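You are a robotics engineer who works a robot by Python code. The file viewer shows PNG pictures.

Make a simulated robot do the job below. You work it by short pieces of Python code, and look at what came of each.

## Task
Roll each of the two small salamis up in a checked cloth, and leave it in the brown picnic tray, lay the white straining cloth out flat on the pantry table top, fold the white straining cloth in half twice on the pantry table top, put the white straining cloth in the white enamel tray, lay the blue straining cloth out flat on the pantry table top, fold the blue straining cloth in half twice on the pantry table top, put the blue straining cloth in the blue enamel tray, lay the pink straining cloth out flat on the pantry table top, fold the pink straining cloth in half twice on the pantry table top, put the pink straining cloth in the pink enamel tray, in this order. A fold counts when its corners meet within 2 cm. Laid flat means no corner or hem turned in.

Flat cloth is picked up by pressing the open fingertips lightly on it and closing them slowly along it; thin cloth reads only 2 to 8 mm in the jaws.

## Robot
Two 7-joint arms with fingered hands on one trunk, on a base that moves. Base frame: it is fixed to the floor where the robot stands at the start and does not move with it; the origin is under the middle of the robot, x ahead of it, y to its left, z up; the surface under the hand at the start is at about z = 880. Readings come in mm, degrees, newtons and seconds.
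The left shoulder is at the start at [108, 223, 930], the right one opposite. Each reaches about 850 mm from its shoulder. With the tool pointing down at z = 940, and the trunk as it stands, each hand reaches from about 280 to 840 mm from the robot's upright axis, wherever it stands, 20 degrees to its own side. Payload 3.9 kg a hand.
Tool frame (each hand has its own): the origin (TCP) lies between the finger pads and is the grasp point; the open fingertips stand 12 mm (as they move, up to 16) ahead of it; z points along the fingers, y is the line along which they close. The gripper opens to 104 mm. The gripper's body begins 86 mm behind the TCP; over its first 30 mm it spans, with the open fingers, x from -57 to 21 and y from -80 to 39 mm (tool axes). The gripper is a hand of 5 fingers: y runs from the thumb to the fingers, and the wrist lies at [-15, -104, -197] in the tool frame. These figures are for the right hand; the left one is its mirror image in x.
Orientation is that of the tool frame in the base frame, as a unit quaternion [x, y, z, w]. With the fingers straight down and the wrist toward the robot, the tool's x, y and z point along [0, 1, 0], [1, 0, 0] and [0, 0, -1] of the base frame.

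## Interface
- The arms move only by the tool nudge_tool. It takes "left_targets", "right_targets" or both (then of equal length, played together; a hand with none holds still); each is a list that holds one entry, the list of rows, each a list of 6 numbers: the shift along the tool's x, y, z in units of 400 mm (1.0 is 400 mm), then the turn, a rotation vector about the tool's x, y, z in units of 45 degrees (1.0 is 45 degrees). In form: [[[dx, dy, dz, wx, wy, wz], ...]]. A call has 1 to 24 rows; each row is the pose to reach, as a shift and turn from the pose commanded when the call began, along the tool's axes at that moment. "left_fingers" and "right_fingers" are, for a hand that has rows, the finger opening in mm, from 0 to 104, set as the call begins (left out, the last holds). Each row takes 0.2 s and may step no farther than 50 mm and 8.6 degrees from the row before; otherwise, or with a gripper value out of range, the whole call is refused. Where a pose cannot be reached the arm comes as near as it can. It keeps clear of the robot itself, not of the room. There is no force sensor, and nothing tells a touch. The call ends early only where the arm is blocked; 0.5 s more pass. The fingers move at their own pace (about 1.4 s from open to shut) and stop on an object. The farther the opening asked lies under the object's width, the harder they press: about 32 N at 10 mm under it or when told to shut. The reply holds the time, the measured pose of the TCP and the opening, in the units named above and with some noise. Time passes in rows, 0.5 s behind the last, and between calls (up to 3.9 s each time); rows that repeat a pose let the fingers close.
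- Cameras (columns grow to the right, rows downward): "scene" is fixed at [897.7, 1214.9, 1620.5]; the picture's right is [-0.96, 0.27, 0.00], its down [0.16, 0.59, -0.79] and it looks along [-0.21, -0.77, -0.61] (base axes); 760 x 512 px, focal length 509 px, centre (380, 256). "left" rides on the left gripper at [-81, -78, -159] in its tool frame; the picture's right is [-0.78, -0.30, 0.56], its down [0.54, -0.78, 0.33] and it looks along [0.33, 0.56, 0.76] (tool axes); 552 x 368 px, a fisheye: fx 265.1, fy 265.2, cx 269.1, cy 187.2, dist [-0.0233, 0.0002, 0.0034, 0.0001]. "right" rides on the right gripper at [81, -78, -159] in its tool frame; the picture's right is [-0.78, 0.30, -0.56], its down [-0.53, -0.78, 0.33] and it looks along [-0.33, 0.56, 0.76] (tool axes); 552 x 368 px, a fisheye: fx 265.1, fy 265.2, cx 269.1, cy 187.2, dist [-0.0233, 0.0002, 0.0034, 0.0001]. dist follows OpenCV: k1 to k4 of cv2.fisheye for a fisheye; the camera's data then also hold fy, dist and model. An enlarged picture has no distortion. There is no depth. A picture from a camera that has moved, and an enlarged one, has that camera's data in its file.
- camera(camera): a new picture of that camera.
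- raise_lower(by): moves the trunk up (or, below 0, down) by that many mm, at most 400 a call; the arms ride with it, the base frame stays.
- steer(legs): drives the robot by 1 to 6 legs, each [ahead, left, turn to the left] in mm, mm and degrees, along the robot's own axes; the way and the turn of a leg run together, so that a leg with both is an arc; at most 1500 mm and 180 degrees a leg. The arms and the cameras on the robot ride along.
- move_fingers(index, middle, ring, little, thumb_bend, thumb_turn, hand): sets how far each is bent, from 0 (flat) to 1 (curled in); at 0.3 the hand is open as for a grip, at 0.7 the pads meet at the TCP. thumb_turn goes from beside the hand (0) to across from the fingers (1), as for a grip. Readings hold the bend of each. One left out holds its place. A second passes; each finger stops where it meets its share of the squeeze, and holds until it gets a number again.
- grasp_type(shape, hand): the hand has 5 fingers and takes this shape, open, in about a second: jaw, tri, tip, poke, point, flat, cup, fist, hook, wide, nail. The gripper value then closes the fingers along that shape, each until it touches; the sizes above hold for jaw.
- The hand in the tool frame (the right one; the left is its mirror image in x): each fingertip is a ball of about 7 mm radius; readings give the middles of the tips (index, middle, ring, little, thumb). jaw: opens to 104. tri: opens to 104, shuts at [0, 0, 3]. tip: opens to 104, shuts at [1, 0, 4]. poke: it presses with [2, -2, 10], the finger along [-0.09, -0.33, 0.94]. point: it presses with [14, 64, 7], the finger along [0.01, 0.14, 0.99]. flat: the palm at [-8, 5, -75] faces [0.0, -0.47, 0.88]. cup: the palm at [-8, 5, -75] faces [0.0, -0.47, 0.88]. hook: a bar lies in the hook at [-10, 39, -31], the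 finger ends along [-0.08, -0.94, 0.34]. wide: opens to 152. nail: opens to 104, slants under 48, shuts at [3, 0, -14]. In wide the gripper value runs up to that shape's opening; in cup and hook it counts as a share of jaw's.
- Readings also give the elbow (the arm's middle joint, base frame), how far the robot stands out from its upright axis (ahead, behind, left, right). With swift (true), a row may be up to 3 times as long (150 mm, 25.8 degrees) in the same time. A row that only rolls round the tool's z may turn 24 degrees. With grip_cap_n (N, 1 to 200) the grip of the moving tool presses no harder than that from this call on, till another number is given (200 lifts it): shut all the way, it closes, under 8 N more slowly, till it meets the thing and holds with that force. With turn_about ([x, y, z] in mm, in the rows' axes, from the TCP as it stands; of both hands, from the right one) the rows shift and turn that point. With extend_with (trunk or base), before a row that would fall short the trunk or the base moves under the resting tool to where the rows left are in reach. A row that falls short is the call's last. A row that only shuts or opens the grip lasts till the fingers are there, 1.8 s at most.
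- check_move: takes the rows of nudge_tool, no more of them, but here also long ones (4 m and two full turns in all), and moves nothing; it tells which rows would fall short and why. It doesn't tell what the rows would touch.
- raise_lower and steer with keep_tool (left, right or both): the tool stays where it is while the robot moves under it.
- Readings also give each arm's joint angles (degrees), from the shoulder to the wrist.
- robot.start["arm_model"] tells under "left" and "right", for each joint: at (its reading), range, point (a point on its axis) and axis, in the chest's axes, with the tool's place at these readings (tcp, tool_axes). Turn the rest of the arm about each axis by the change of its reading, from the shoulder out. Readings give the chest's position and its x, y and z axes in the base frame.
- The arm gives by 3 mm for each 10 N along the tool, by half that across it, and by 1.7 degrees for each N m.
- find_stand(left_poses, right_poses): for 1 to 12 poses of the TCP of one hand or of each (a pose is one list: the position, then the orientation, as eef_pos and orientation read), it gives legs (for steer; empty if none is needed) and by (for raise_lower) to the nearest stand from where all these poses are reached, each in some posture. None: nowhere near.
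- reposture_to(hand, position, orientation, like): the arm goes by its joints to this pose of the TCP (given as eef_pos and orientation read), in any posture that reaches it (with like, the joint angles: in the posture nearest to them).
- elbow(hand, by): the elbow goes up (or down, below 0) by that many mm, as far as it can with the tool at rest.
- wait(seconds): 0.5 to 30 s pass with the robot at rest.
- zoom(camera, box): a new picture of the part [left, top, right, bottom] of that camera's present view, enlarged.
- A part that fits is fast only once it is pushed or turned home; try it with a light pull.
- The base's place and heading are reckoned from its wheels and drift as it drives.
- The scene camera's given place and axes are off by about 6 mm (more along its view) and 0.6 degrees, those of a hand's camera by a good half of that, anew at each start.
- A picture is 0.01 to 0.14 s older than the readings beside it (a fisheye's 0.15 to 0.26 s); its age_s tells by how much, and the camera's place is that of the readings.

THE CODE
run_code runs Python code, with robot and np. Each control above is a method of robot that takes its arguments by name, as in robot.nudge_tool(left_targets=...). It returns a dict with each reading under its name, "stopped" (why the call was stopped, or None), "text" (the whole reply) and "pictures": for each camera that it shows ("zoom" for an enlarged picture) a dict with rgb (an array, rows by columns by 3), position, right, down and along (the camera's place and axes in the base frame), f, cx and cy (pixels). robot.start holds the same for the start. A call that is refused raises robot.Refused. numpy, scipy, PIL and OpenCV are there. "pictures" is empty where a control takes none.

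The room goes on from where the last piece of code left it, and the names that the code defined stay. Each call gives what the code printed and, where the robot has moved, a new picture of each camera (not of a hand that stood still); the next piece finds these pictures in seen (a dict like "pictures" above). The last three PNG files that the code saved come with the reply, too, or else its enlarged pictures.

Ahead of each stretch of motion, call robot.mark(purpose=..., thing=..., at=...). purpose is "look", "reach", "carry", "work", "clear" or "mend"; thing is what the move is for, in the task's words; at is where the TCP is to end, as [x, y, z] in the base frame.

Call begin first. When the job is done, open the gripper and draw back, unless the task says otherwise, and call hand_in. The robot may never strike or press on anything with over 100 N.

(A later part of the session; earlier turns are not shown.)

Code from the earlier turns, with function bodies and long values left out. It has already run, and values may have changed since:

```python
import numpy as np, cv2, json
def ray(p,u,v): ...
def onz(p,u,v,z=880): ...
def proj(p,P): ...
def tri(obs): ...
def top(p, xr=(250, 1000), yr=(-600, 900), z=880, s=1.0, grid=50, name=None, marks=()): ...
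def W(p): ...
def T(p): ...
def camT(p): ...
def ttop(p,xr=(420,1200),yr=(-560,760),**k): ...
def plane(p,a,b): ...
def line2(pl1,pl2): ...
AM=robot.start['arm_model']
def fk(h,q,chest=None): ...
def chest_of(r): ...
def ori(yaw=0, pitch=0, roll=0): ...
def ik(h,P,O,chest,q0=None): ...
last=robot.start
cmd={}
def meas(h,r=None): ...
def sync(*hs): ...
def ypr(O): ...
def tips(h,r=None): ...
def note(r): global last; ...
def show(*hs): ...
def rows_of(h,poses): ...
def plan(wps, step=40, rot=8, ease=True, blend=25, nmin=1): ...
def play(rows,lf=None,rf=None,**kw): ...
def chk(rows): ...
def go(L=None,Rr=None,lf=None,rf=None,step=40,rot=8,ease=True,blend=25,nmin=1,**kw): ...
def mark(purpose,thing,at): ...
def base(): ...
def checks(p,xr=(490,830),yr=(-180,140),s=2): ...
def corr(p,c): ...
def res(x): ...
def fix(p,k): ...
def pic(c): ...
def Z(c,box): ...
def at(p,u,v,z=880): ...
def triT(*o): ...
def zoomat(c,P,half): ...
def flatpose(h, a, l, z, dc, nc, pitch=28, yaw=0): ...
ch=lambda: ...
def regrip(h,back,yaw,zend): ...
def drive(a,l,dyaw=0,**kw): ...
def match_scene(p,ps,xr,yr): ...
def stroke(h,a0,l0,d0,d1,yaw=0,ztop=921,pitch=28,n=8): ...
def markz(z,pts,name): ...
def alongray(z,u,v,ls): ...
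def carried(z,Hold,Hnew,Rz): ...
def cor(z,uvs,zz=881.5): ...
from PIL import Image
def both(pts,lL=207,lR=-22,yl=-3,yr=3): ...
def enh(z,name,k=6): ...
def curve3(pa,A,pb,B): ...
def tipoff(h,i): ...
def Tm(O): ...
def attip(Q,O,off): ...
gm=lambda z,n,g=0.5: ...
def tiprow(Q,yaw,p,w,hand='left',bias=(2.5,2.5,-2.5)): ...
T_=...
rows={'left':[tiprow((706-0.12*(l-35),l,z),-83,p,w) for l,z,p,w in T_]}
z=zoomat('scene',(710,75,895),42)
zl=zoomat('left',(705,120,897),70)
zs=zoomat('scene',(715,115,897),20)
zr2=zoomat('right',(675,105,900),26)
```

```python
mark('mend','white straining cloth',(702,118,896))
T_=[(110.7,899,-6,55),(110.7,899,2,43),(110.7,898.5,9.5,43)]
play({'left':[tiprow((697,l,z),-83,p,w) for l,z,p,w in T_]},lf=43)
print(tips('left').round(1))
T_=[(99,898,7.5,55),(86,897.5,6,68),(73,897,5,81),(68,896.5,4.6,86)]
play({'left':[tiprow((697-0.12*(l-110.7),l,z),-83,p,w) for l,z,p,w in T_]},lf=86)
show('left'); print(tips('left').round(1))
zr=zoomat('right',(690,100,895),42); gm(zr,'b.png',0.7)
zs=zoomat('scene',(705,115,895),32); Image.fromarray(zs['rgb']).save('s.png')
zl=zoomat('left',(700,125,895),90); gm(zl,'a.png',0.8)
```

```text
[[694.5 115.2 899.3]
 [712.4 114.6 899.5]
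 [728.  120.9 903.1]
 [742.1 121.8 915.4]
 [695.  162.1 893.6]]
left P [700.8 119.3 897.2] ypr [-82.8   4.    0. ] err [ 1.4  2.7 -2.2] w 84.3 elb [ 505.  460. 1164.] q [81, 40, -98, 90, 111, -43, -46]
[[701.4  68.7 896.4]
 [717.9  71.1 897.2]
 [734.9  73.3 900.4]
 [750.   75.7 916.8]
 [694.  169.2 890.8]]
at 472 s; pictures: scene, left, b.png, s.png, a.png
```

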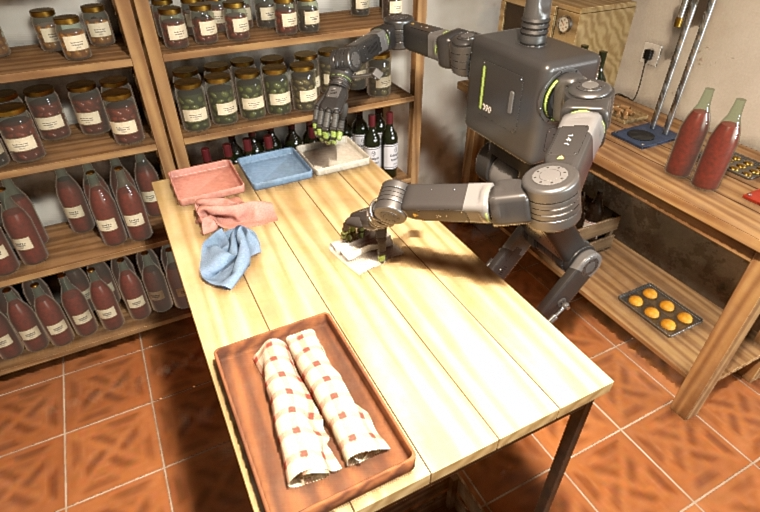

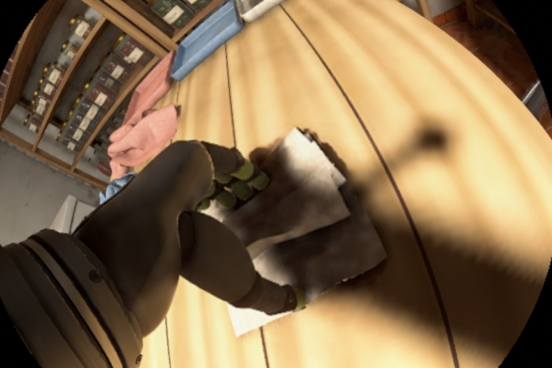

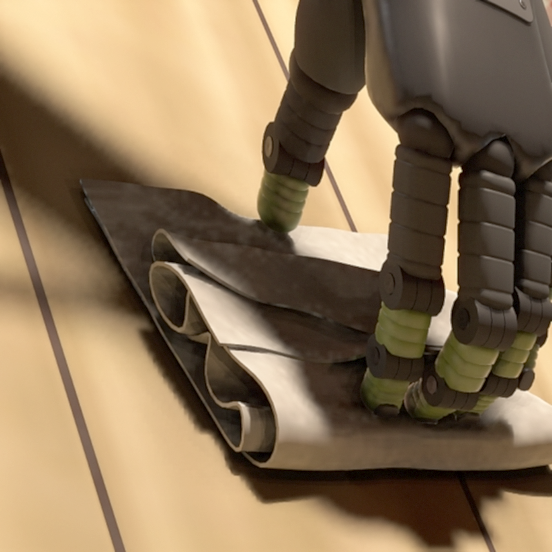

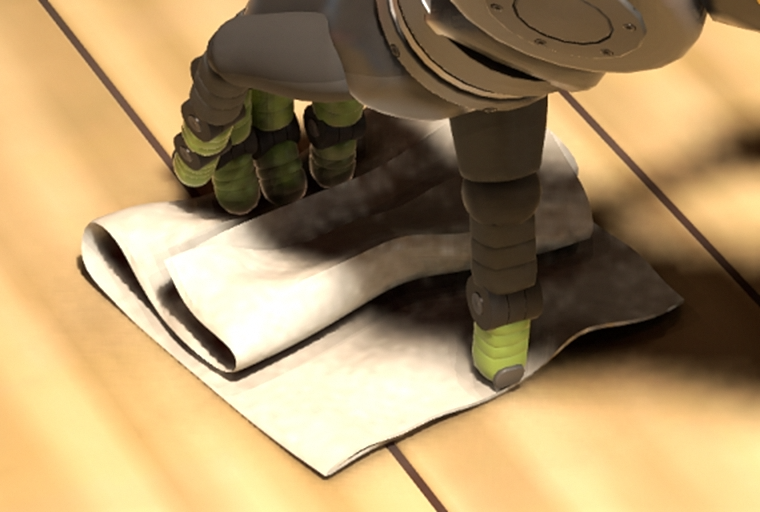

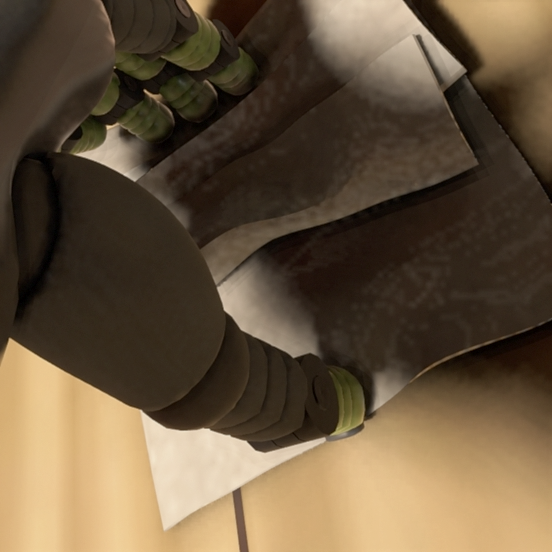

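```python
print(base(), last['stands out'], last['trunk travel left (down, up)'])
for D in (60,110,160,210):
    for p in (60,80):
        seq=[((600+D,150,1000),ori(0,10)),((440+D,152,930),ori(-5,p)),((460+D,152,877),ori(-5,p)),((480+D,152,960),ori(-5,p-20)),((600+D,152,1000),ori(-5,10)),((725+D,152,902),ori(-5,-22))]
        t=chk(plan({'left':seq},80,16)); print(D,p,t.split('\n')[0][:260])
```

```text
[ 2.284e+02  4.190e+01 -1.000e-01] [535.0, 351.0, 488.0, 616.0] [-325.0, 66.0]
60 60 left hand would fall short: row 7, 8, 9, 10, 11, 12, 13 (row 7: joint 4 at its end (1 is at the shoulder); short by 7.0 mm and 2.0 degrees; another posture of the arm reaches the last pose; with extend_with the robot looks for a place from which the rows are i
60 80 left hand would fall short: row 7, 8, 9, 13, 14, 15, 16 (row 7: joint 4 at its end (1 is at the shoulder); short by 3.0 mm and 1.0 degrees; another posture of the arm reaches the last pose; with extend_with the robot looks for a place from which the rows are i
110 60 every row is in reach
110 80 every row is in reach
160 60 every row is in reach
160 80 every row is in reach
210 60 left hand would fall short: row 16 (row 16: the arm is stretched; short by 31.0 mm and 6.0 degrees; the last pose is in reach with the trunk moved by -200.0 mm; with extend_with the robot looks for a place from which the rows are in reach)
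210 80 left hand would fall short: row 18 (row 18: the arm is stretched; short by 31.0 mm and 6.0 degrees; the last pose is in reach with the trunk moved by -200.0 mm; with extend_with the robot looks for a place from which the rows are in reach)
at 472 s; pictures: scene
```

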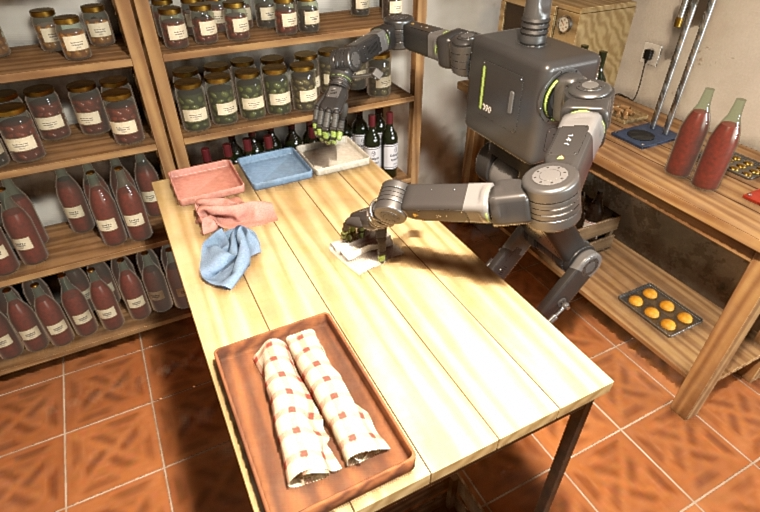

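```python
print(cor(zs,[(325,476),(683,302)],883))
mark('mend','white straining cloth',(650,0,905))
W_=[tiprow((701,68.5,893.5),-83,-4,72),tiprow((701,68.5,893),-83,-15,60),tiprow((692,30,893),-44,-15,60),tiprow((683,-5,893),-5,-15,60)]
rows=plan({'left':W_},14,7,True,0); print(chk(rows).split('\n')[0])
play(rows,lf=60)
show('left'); print(tips('left').round(1))
z=zoomat('scene',(640,0,890),45)
zl=zoomat('left',(640,0,890),120)
zr=zoomat('right',(640,0,890),60)
```

```text
[[757.6 188.1]
 [627.2 162.1]]
every row is in reach
left P [650.3   3.5 905.4] ypr [ -4.7 -14.9   0.5] err [ 4.2  2.  -4.2] w 59.9 elb [ 569.  297. 1242.] q [97, 10, -113, 100, 69, -67, 93]
[[684.1  -6.2 892.3]
 [686.2  10.9 891.6]
 [689.1  29.5 895.7]
 [694.2  42.  907.4]
 [614.    6.8 912. ]]
at 476 s; pictures: scene, left, 1021_zoom.png, 1023_zoom.png, 1025_zoom.png
```

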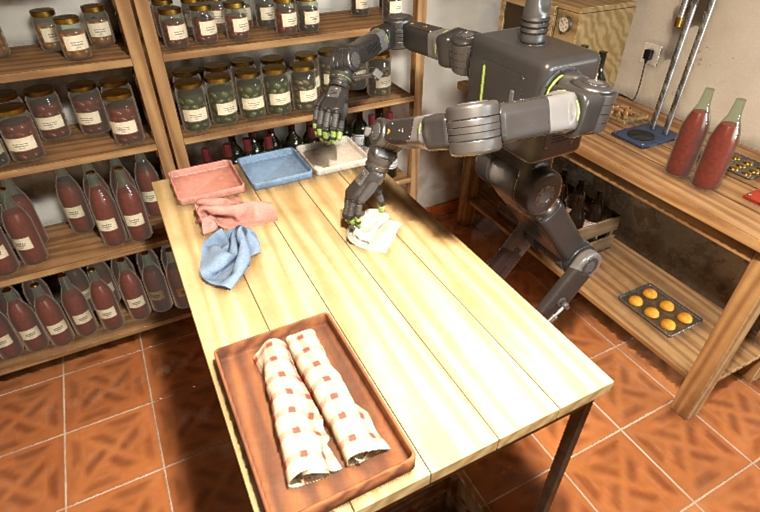

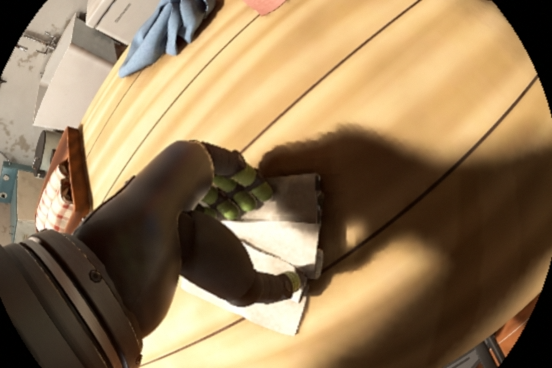

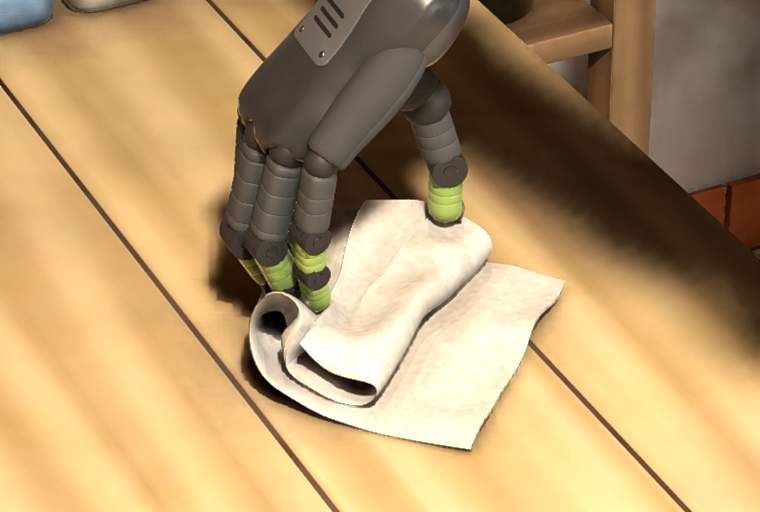

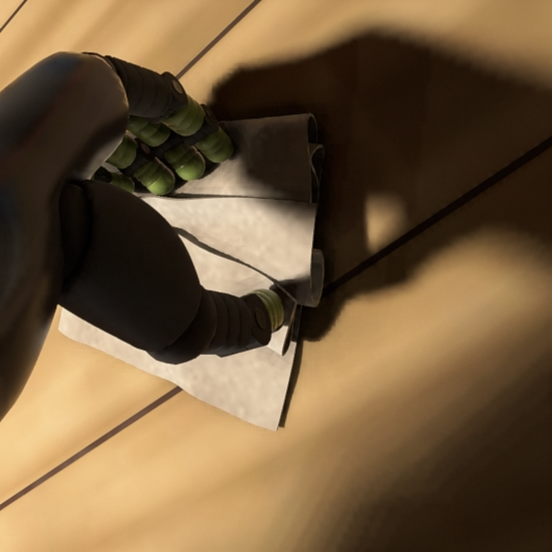

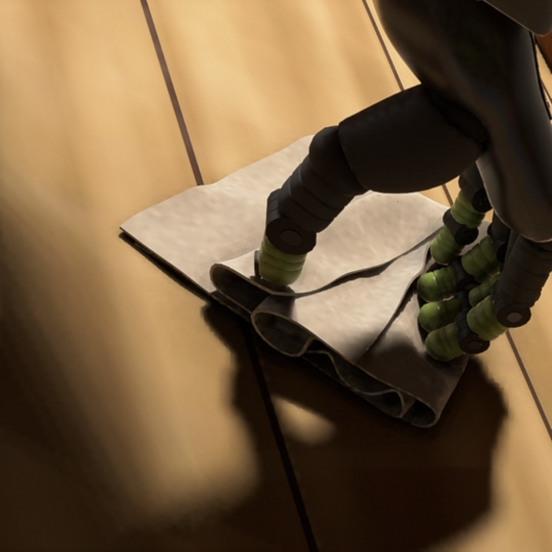

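```python
print('end',cor(z,[(564,282),(471,447)],883),cor(zl,[(278,430),(59,330)],883),cor(zr,[(120,229)],883))
print('apex',cor(z,[(375,400),(420,325),(488,262)],886))
ttop(pic('left'),xr=(520,760),yr=(-100,160),z=884,s=3,name='tl.png')
ttop(pic('scene'),xr=(520,760),yr=(-100,160),z=884,s=3,name='ts.png')
```

```text
end [[570.   47.9]
 [665.5 140.2]] [[567.6  42.1]
 [660.9 138.5]] [[571.9  41.9]]
apex [[688.8  95.2]
 [646.1  53.1]
 [595.5  21.6]]
at 476 s; pictures: tl.png, ts.png
```

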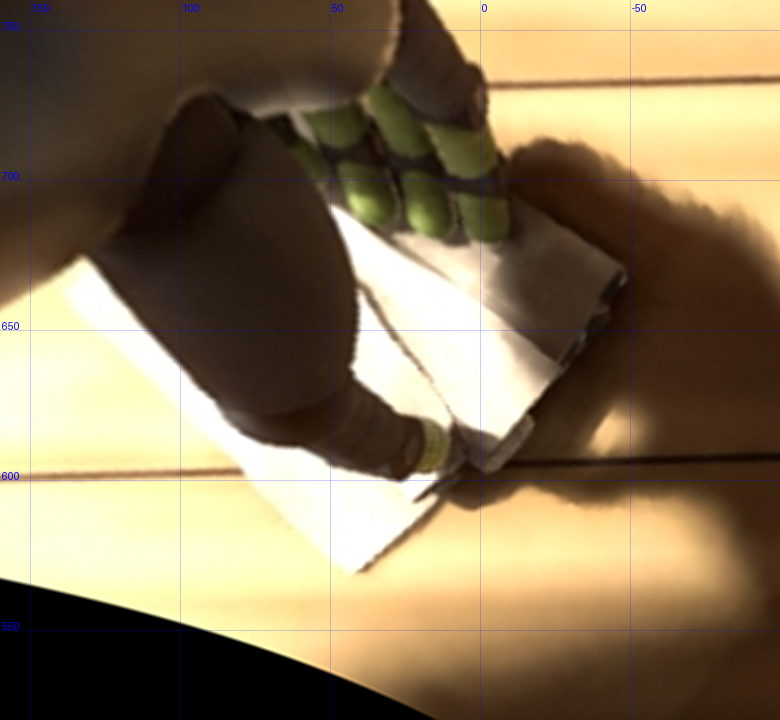

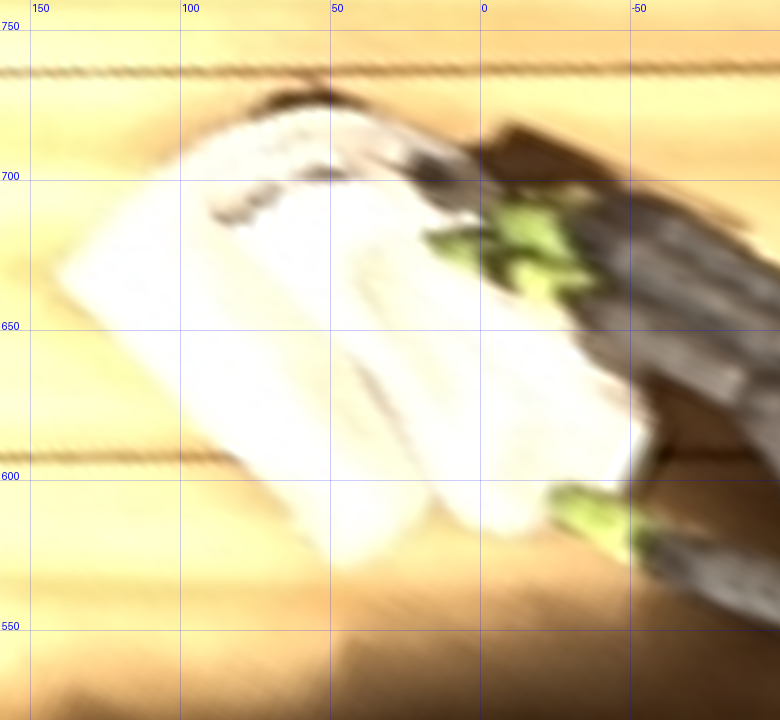

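```python
b=(3.5,2,-3)
P0,O0=cmd['left']
def tcp(P,yaw,p): return (np.array(P,float)-b,ori(yaw,p))
go(L=[(P0+[0,0,16],O0),tcp((666,41.5,922),-44,4),tcp((666,41.5,894),-44,4.5)],lf=52,step=22,rot=8,blend=5)
print(tips('left').round(1))
W_=[tcp((660,25,893.5),-22,4.5),tcp((655,10,893.5),1,4.5)]
go(L=W_,step=12,rot=6,blend=0)
show('left'); print(tips('left').round(1))
z=zoomat('scene',(640,10,890),45)
zl=zoomat('left',(630,10,890),120)
zr=zoomat('right',(630,10,890),60)
```

```text
[[684.5  13.7 893.7]
 [694.6  25.6 893.4]
 [708.1  37.9 897.5]
 [718.6  48.4 910.3]
 [639.4  63.4 889.5]]
left P [655.2  10.7 895.3] ypr [1.  4.4 0.6] err [ 3.7  2.7 -1.2] w 51.9 elb [ 566.  310. 1173.] q [86, 12, -108, 110, 38, -86, 109]
[[688.6   5.7 894.3]
 [687.5  21.2 894. ]
 [688.5  39.5 898.2]
 [688.5  54.3 911. ]
 [622.    9.7 889.6]]
at 480 s; pictures: scene, left, 1032_zoom.png, 1034_zoom.png, 1036_zoom.png
```

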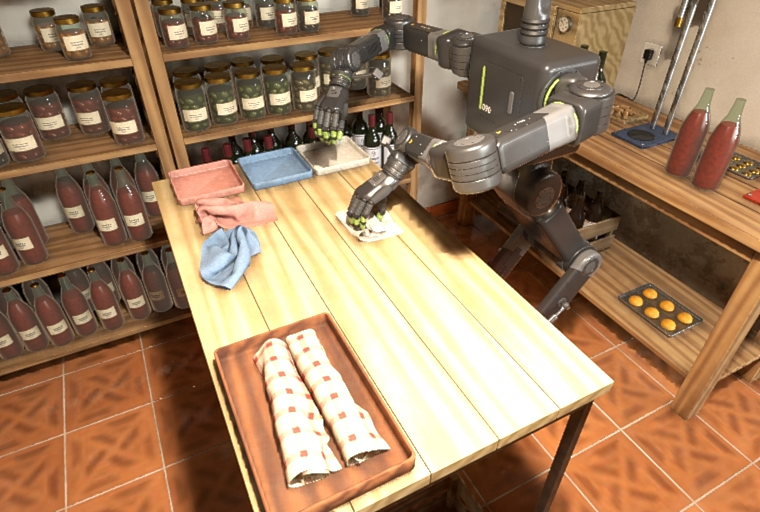

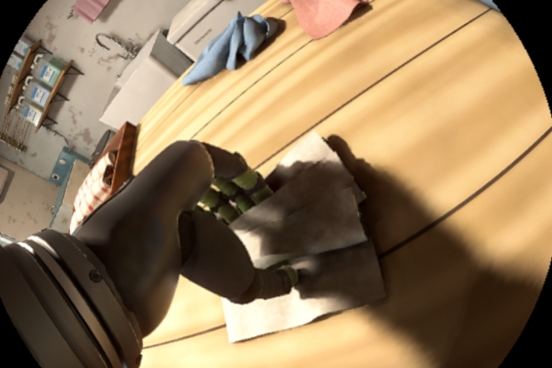

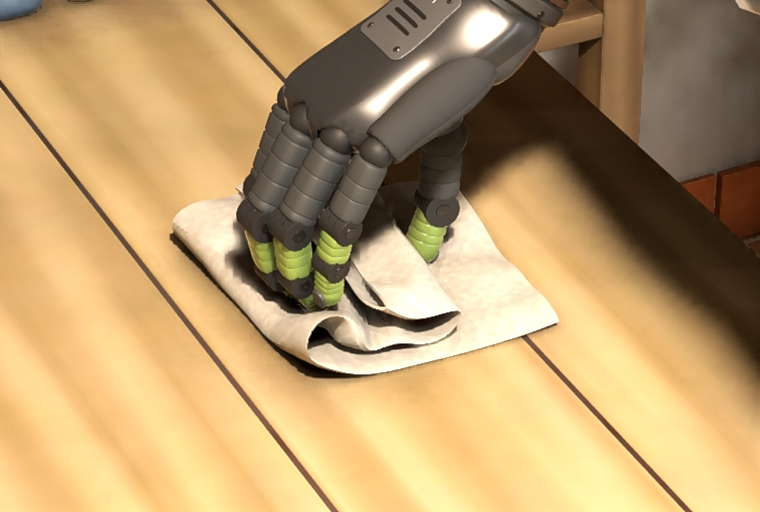

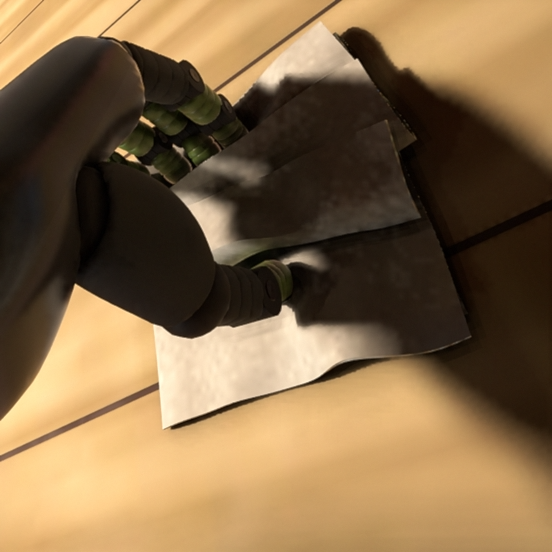

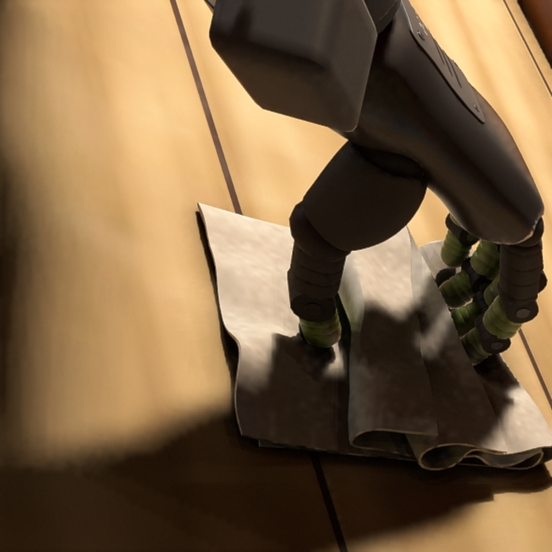

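```python
print('end',cor(zl,[(470,338),(163,428),(320,381)],883),cor(zr,[(198,204),(240,434),(259,445)],882),cor(z,[(557,322)],883))
print('thumb',at(zl,275,280,890).round(1))
pl=pic('left'); pr=pic('right')
ttop(pr,xr=(420,720),yr=(-200,200),z=880,s=2,name='tr.png')
```

```text
end [[580.2 -47.5]
 [587.9  81.3]
 [583.7   5.4]] [[589.9  80.8]
 [582.3 -46.2]
 [587.8 -51.2]] [[588.6  84.2]]
thumb [619.8   7.5 890. ]
at 480 s; pictures: tr.png
```

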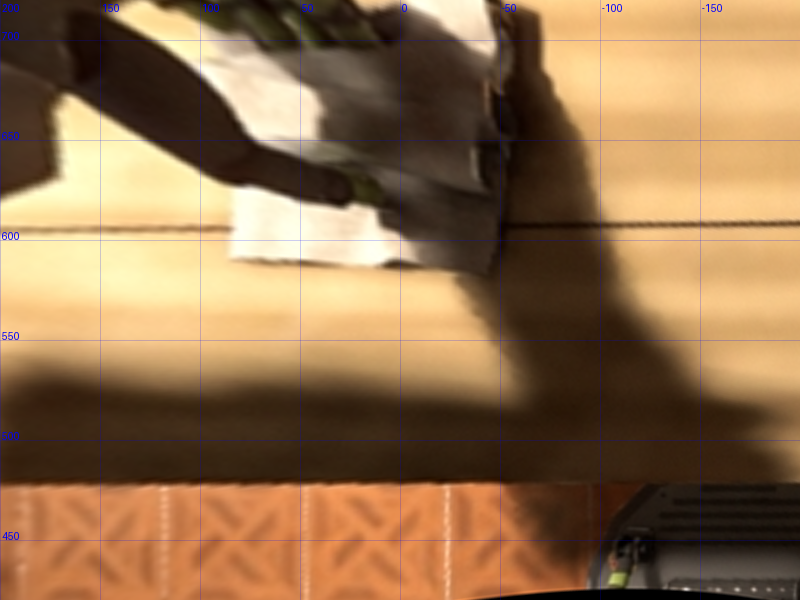

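```python
mark('mend','white straining cloth',(520,10,895))
drive(93,42)
show('left','right'); print(tips('left').round(1))
z=zoomat('scene',(500,10,885),45)
zl=zoomat('left',(490,10,885),120)
zr=zoomat('right',(480,10,885),60)
```

```text
base [92.6 41.2  0.4]
left P [517.7   9.8 896.4] ypr [1.1 4.5 0.5] err [ 3.7  2.7 -1.2] w 53.5 elb [ 429.  310. 1172.] q [86, 11, -108, 109, 38, -86, 109]
right P [ 496.2 -233.  1019.3] ypr [46.7 12.3  0. ] err [-1.7 -3.5 -0.5] w 39.5 elb [ 153. -507. 1203.] q [80, 86, -82, 122, 101, -40, -17]
[[551.2   4.8 895.4]
 [550.   20.4 895.1]
 [551.   38.7 899.3]
 [550.9  53.5 912.1]
 [482.7   9.2 890.9]]
at 486 s; pictures: scene, right, left, 1042_zoom.png, 1044_zoom.png, 1046_zoom.png
```

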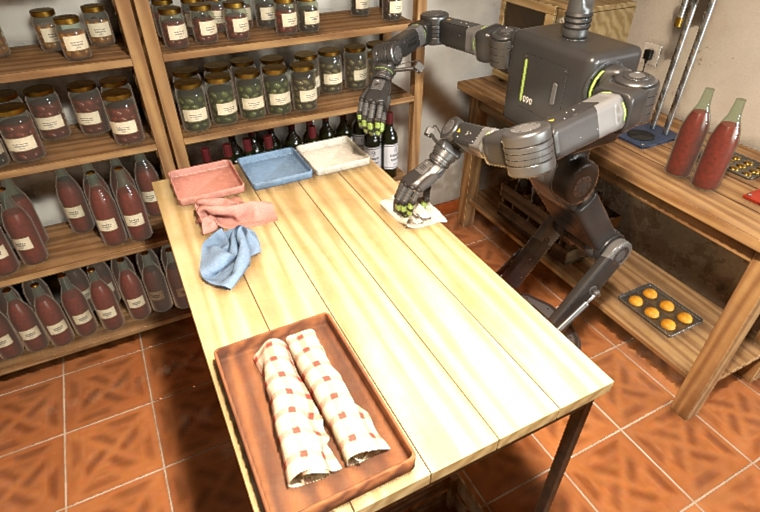

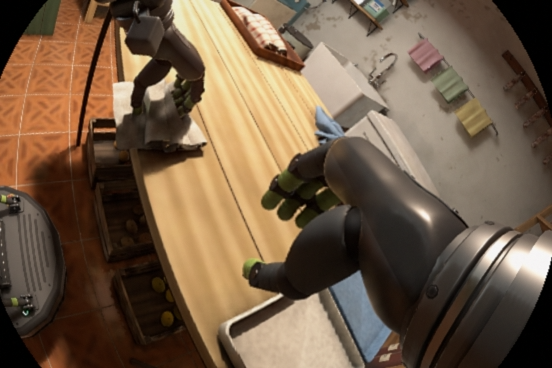

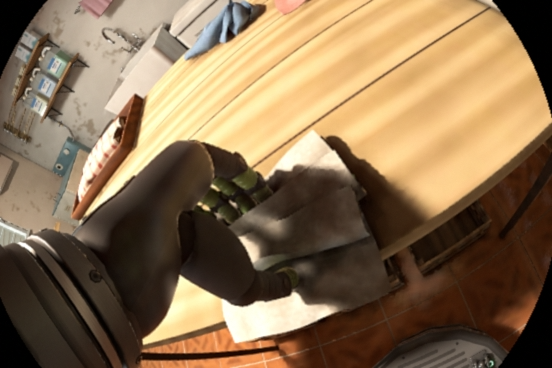

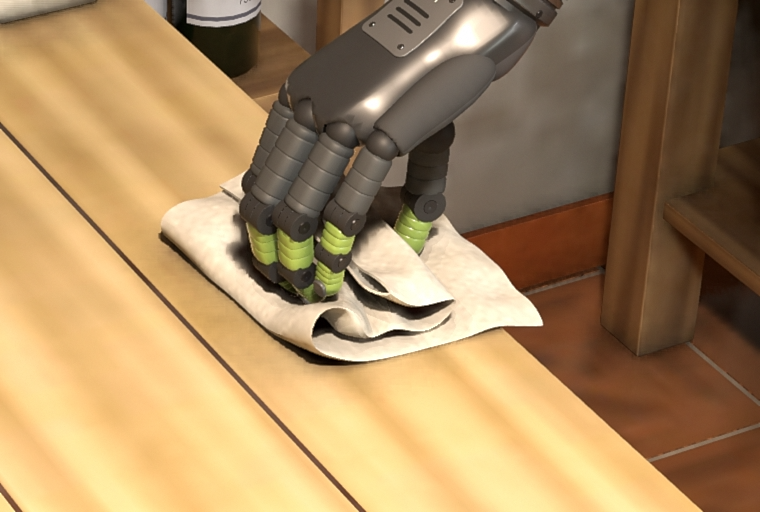

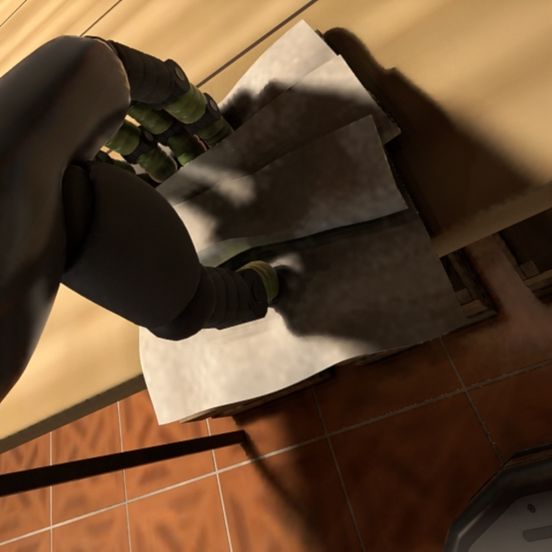

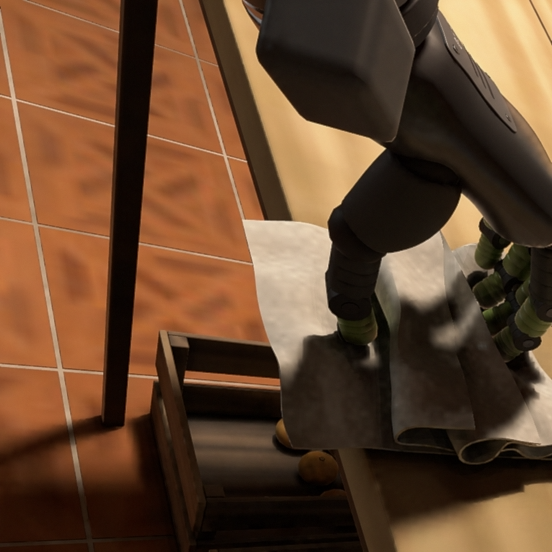

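```python
print('left corner',triT((z,542,325),(zl,159,425),(zr,244,220)),'right corner',triT((zl,467,323),(zr,283,447)))
print('mid hem',curve3(zr,[(258,290),(268,335),(278,370),(281,410)],zl,[(159,425),(220,407),(280,390),(320,372),(345,360),(400,347),(467,323)]).round(1))
print('edge',cor(zl,[(440,255),(140,373),(545,186)],880),cor(zr,[(292,220),(360,455),(235,30)],880),cor(z,[(505,330),(700,510)],880))
print('edge cam lower',cor(zr,[(335,450),(266,218)],880))
```

```text
left corner (array([453.6,  82. , 874.8]), [1.0, 2.5, 1.5]) right corner (array([446.4, -51.4, 874.8]), [0.5, 0.5])
mid hem [[ 4.459e+02  1.510e+01  8.953e+02  1.000e-01]
 [ 4.469e+02 -4.500e+00  8.899e+02  0.000e+00]
 [ 4.459e+02 -2.650e+01  8.936e+02  0.000e+00]
 [ 4.460e+02 -3.940e+01  8.842e+02  0.000e+00]]
edge [[467.4 -55.1]
 [472.6  85.8]
 [473.5 -93.4]] [[474.1  82.4]
 [472.5 -58.1]
 [474.6 225.7]] [[476.8  84.4]
 [476.8 238.2]]
edge cam lower [[463.3 -55.8]
 [462.7  79.7]]
at 486 s; pictures: none, as the robot has not moved
```

```python
P0,O0=cmd['left']
Lw=[(P0+[0,0,45],O0),((520,200,1000),ori(-25,8)),((540,300,1010),ori(-40,10)),((542,305,1010),ori(-41,10))]
Rw=[((485,-215,1015),ori(40,18)),((430,-70,945),ori(10,55)),((418,17,889),ori(-2,75)),((430,19,886),ori(-2,75))]
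rows=plan({'left':Lw,'right':Rw},35,8,True,12); print(chk(rows).split('\n')[0])
Rs=Rw+[((461,19,878),ori(-2,75)),((490,19,960),ori(-2,50)),((560,10,1170),ori(0,10)),((610,0,1090),ori(0,0)),((740,0,950),ori(0,-5)),((650,0,940),ori(0,30)),((530,0,905),ori(0,50))]
print(chk(plan({'right':Rs,'left':Lw+[Lw[-1]]*7},80,16)).split('\n')[0])
```

```text
right hand would fall short: row 5, 6, 7, 8, 9, 10 (row 5: joint 4 at its end (1 is at the shoulder); short by 26.0 mm and 7.0 degrees; another posture of the arm reaches the last pose; with extend_with the robot looks for a place from which the rows are in reach)
right hand would fall short: row 3, 4, 5, 6, 11, 12 (row 3: joint 4 at its end (1 is at the shoulder); short by 46.0 mm and 13.0 degrees; another posture of the arm reaches the last pose; with extend_with the robot looks for a place from which the rows are in reach)
at 486 s; pictures: scene
```

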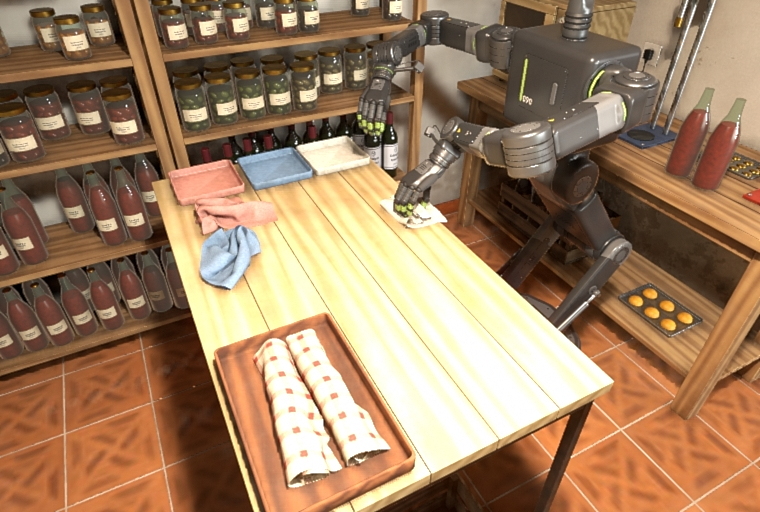

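```python
print(np.array(AM['right']['range']))
for mid in [[((520,-200,1000),ori(40,15)),((480,-20,935),ori(15,40)),((428,19,893),ori(0,68))],
            [((520,-200,1000),ori(42,15)),((490,-10,940),ori(25,35)),((432,19,893),ori(5,68))],
            [((520,-200,990),ori(45,18)),((470,-30,925),ori(30,50)),((430,19,890),ori(8,72))]]:
    Rw=mid+[((432,19,886),ori(3,75)),((461,19,878),ori(3,75))]
    print(chk(plan({'left':Lw+[Lw[-1]],'right':Rw},35,8,True,12)).split('\n')[0][:230])
Rs=Rw+[((500,19,940),ori(3,55)),((600,15,1050),ori(0,25)),((640,10,1170),ori(0,10)),((680,0,1090),ori(0,0)),((770,0,950),ori(0,-5)),((680,0,940),ori(0,30)),((560,0,905),ori(0,50))]
print(chk(plan({'right':Rs,'left':Lw+[Lw[-1]]*8},80,16)).split('\n')[0])
```

```text
[[ -66.  170.]
 [ -23.  147.]
 [-147.  147.]
 [   2.  144.]
 [-164.  164.]
 [-115.  115.]
 [-172.  172.]]
every row is in reach
every row is in reach
every row is in reach
every row is in reach
at 486 s; pictures: scene
```

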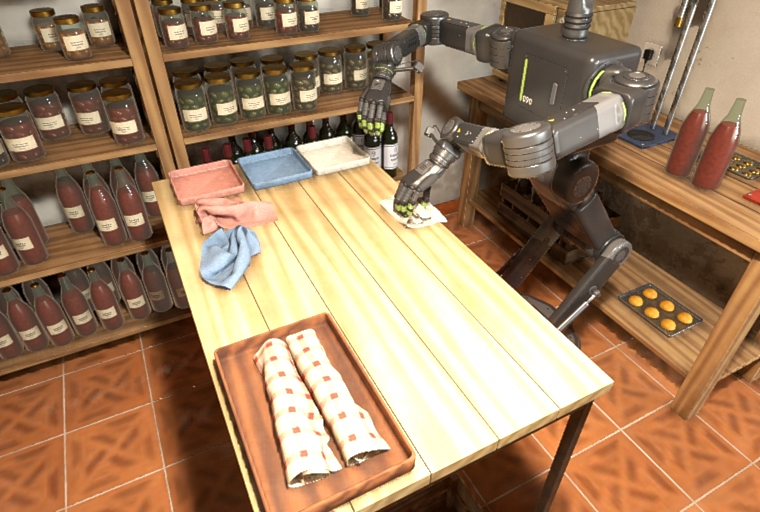

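```python
Rw=[((520,-200,990),ori(45,18)),((452,-40,925),ori(30,55)),((424,10,897),ori(10,72)),((428,19,886),ori(0,75))]
rows=plan({'left':Lw,'right':Rw},35,8,True,10); t=chk(rows).split('\n')[0]; print(t)
if t.startswith('every'):
    mark('reach','white straining cloth',(428,19,886))
    play(rows,rf=38); show('left','right'); print(tips('right').round(1))
    z=zoomat('scene',(460,15,880),35)
    zr=zoomat('right',(450,17,880),90)
    zl=zoomat('left',(455,17,880),40)
```

```text
every row is in reach
left P [ 547.1  308.  1011.4] ypr [-41.    9.8   0.7] err [5.1 3.  1.4] w 52.3 elb [ 208.  574. 1234.] q [109, 75, -115, 115, 93, -35, -3]
right P [427.9  14.8 886.4] ypr [-0.4 75.   0.3] err [-0.1 -4.2  0.4] w 38.2 elb [  41. -241.  894.] q [-13, 14, -53, 102, -123, -62, 112]
[[438.8  20.  910.5]
 [438.9   3.7 909.7]
 [435.2 -12.4 912.2]
 [424.1 -26.6 917.5]
 [424.3  15.3 860.1]]
at 490 s; pictures: scene, right, left, 1059_zoom.png, 1061_zoom.png, 1063_zoom.png
```

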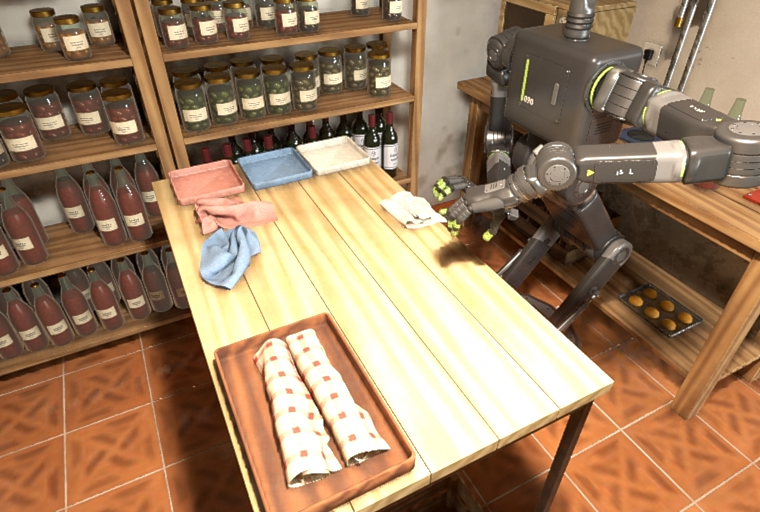

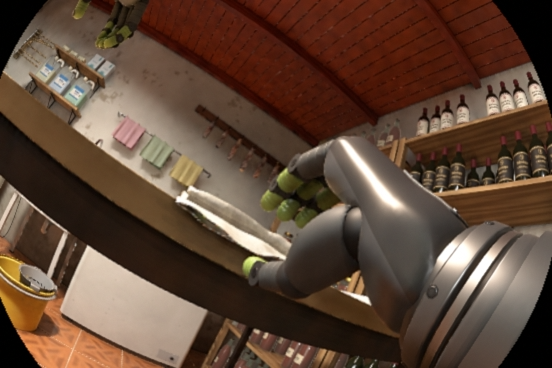

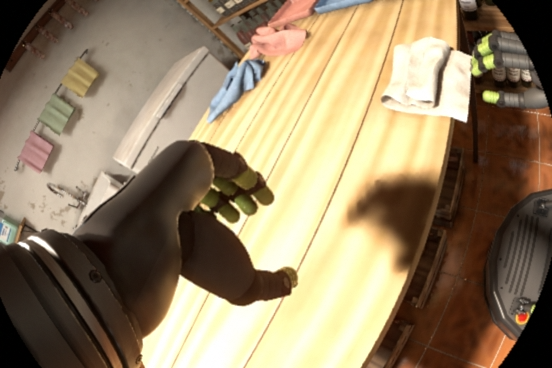

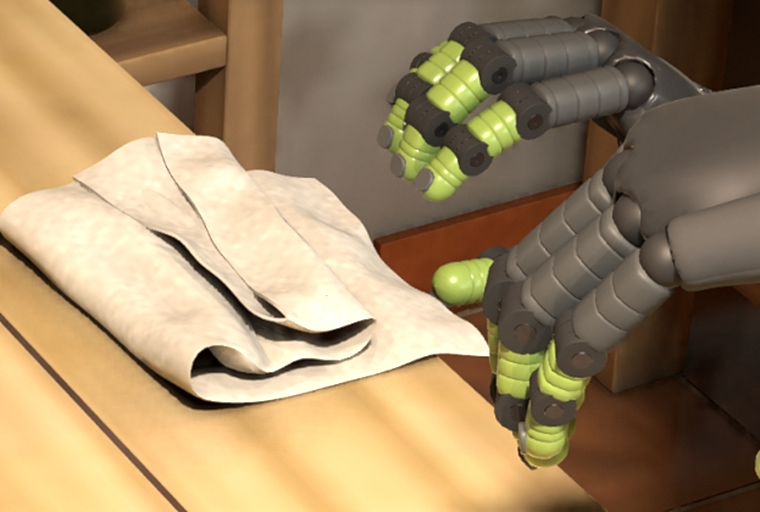

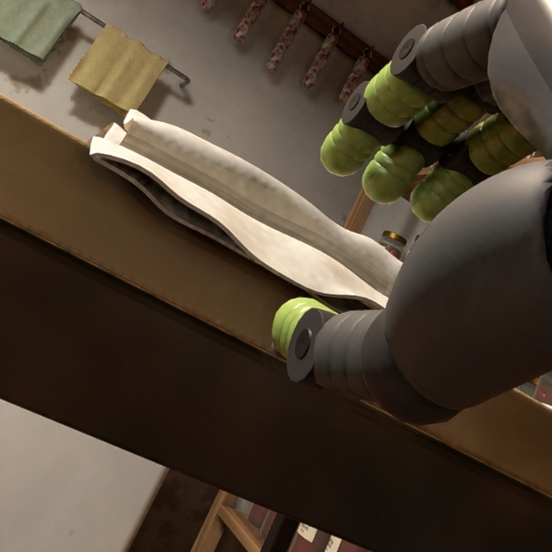

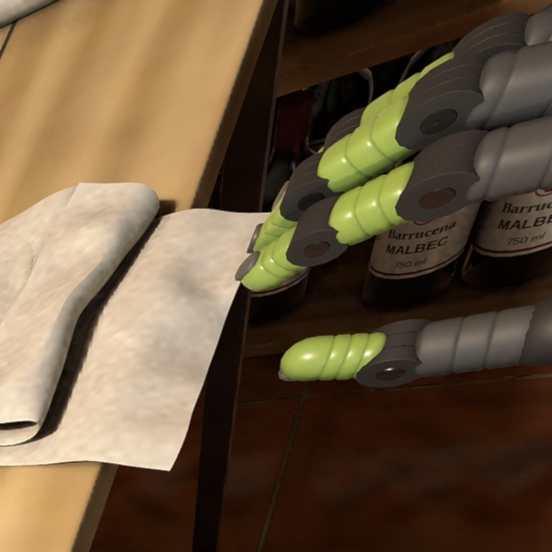

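```python
mark('reach','white straining cloth',(461,17,877))
go(Rr=[((440,21,880),ori(-2,75)),((461,21,877),ori(-2,75))],step=14,blend=5)
go(Rr=[cmd['right']],rf=0,nmin=4,grip_cap_n=12)
show('right'); print(tips('right').round(1))
zr=zoomat('right',(460,17,878),70)
zl=zoomat('left',(460,17,880),35)
```

```text
right P [459.1  17.  880.5] ypr [-2.2 75.4  0.2] err [-1.9 -4.   3.5] w 0.1 elb [  63. -225.  888.] q [-9, 11, -52, 97, -122, -62, 113]
[[465.9  22.5 885.7]
 [464.4   6.5 885.2]
 [458.2  -9.4 880.4]
 [446.9 -25.7 885.2]
 [460.   17.  873. ]]
at 494 s; pictures: scene, right, 1068_zoom.png, 1070_zoom.png
```

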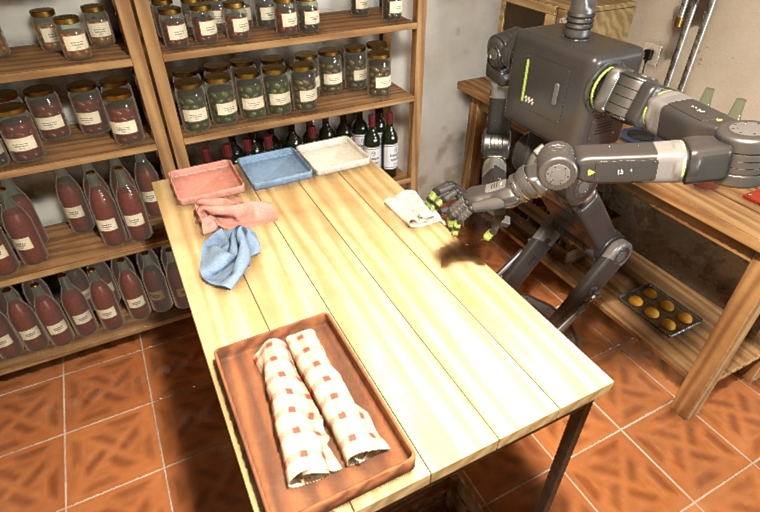

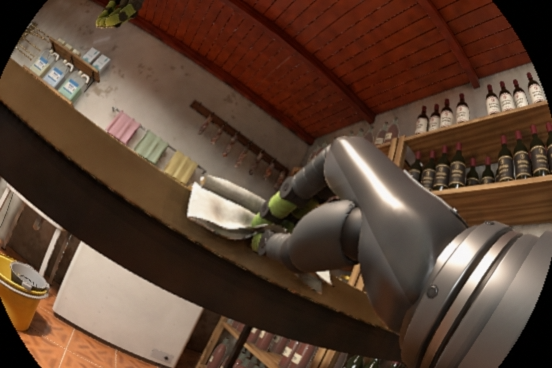

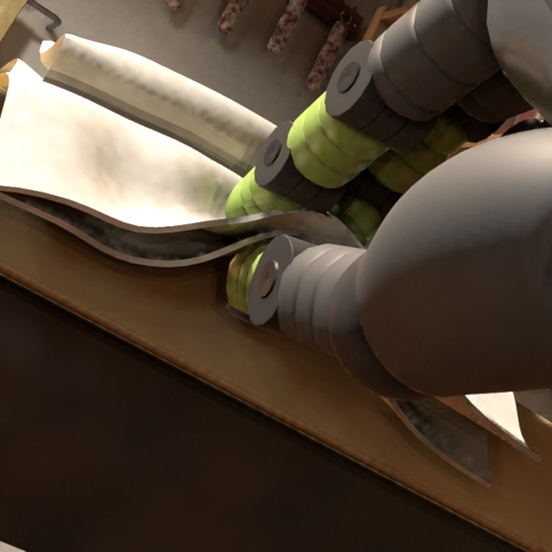

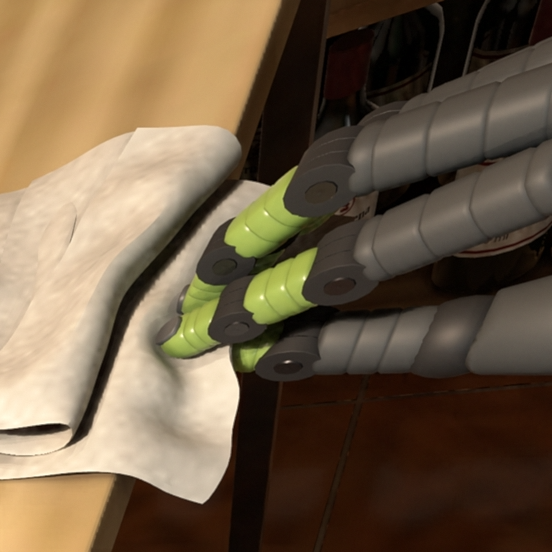

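```python
for Rs in [[((490,19,935),ori(-2,55)),((535,17,1040),ori(0,25)),((530,15,1168),ori(0,3))],
           [((500,19,930),ori(-2,52)),((555,17,1030),ori(0,22)),((545,15,1168),ori(0,0))]]:
    rows=plan({'right':Rs},28,7,True,15); t=chk(rows).split('\n')[0]; print(t[:200])
    if t.startswith('every'): break
if t.startswith('every'):
    mark('mend','white straining cloth',Rs[-1][0])
    play(rows); show('right')
    z=zoomat('scene',(530,15,1030),65)
    zl=zoomat('left',(530,15,980),110)
```

```text
every row is in reach
right P [ 528.5    8.4 1169.1] ypr [-0.5  3.   0.4] err [-1.5 -6.6  1.1] w 0.1 elb [ 425. -272. 1214.] q [90, 19, -59, 113, 56, -115, 76]
at 500 s; pictures: scene, right, 1075_zoom.png, 1077_zoom.png
```

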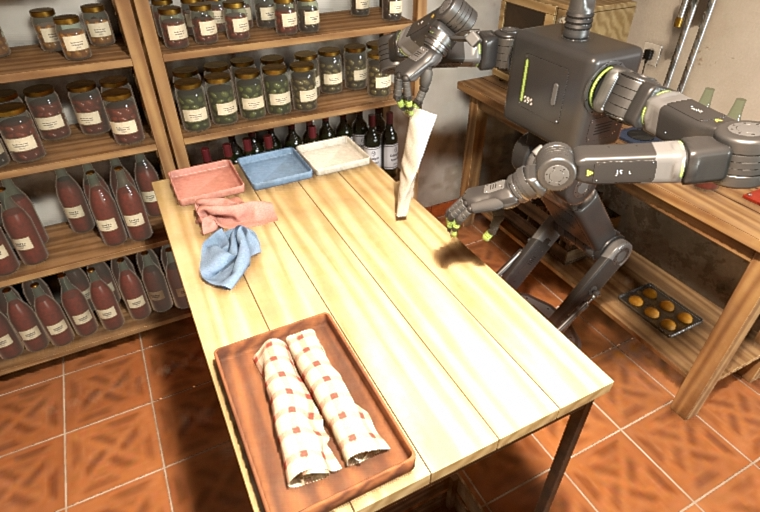

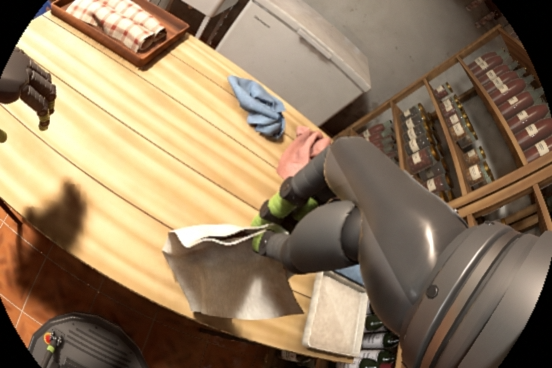

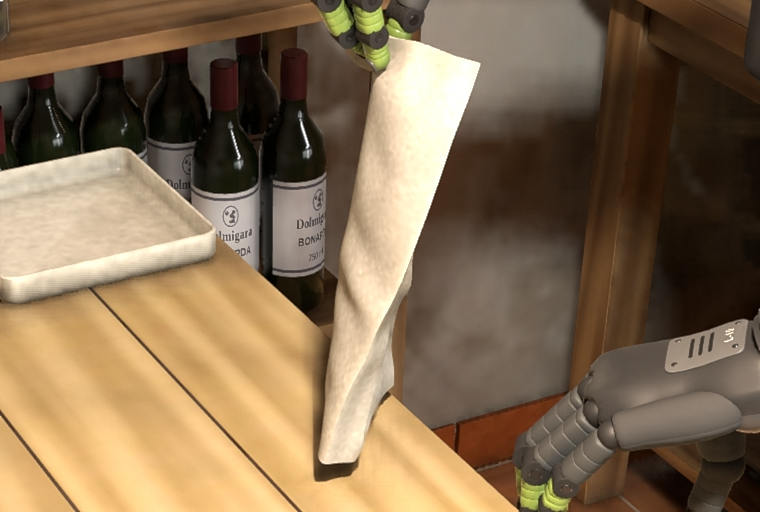

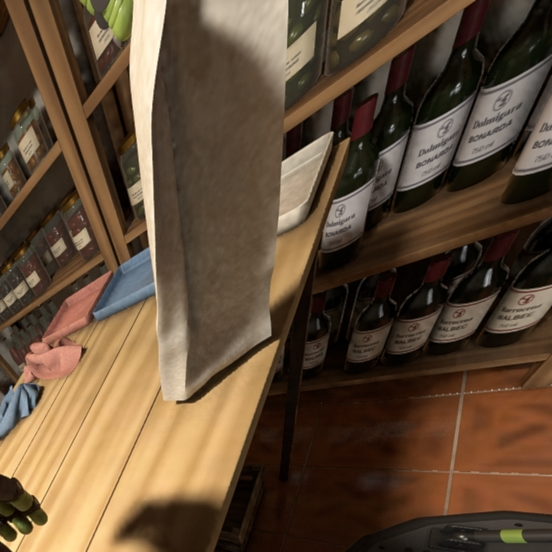

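```python
print(triT((z,322,462),(zl,163,400)),triT((z,357,459),(zl,186,398)),triT((z,390,392),(zl,272,337)))
zr=zoomat('right',(510,0,1100),130)
zs=zoomat('scene',(520,15,900),22); zl2=zoomat('left',(520,15,900),40)
```

```text
(array([577.4,  33.2, 896.7]), [2.5, 2.5]) (array([549.5,  30. , 890.2]), [1.5, 1.5]) (array([479.6, -50.1, 885. ]), [2.7, 2.7])
at 501 s; pictures: 1080_zoom.png, 1082_zoom.png, 1084_zoom.png
```

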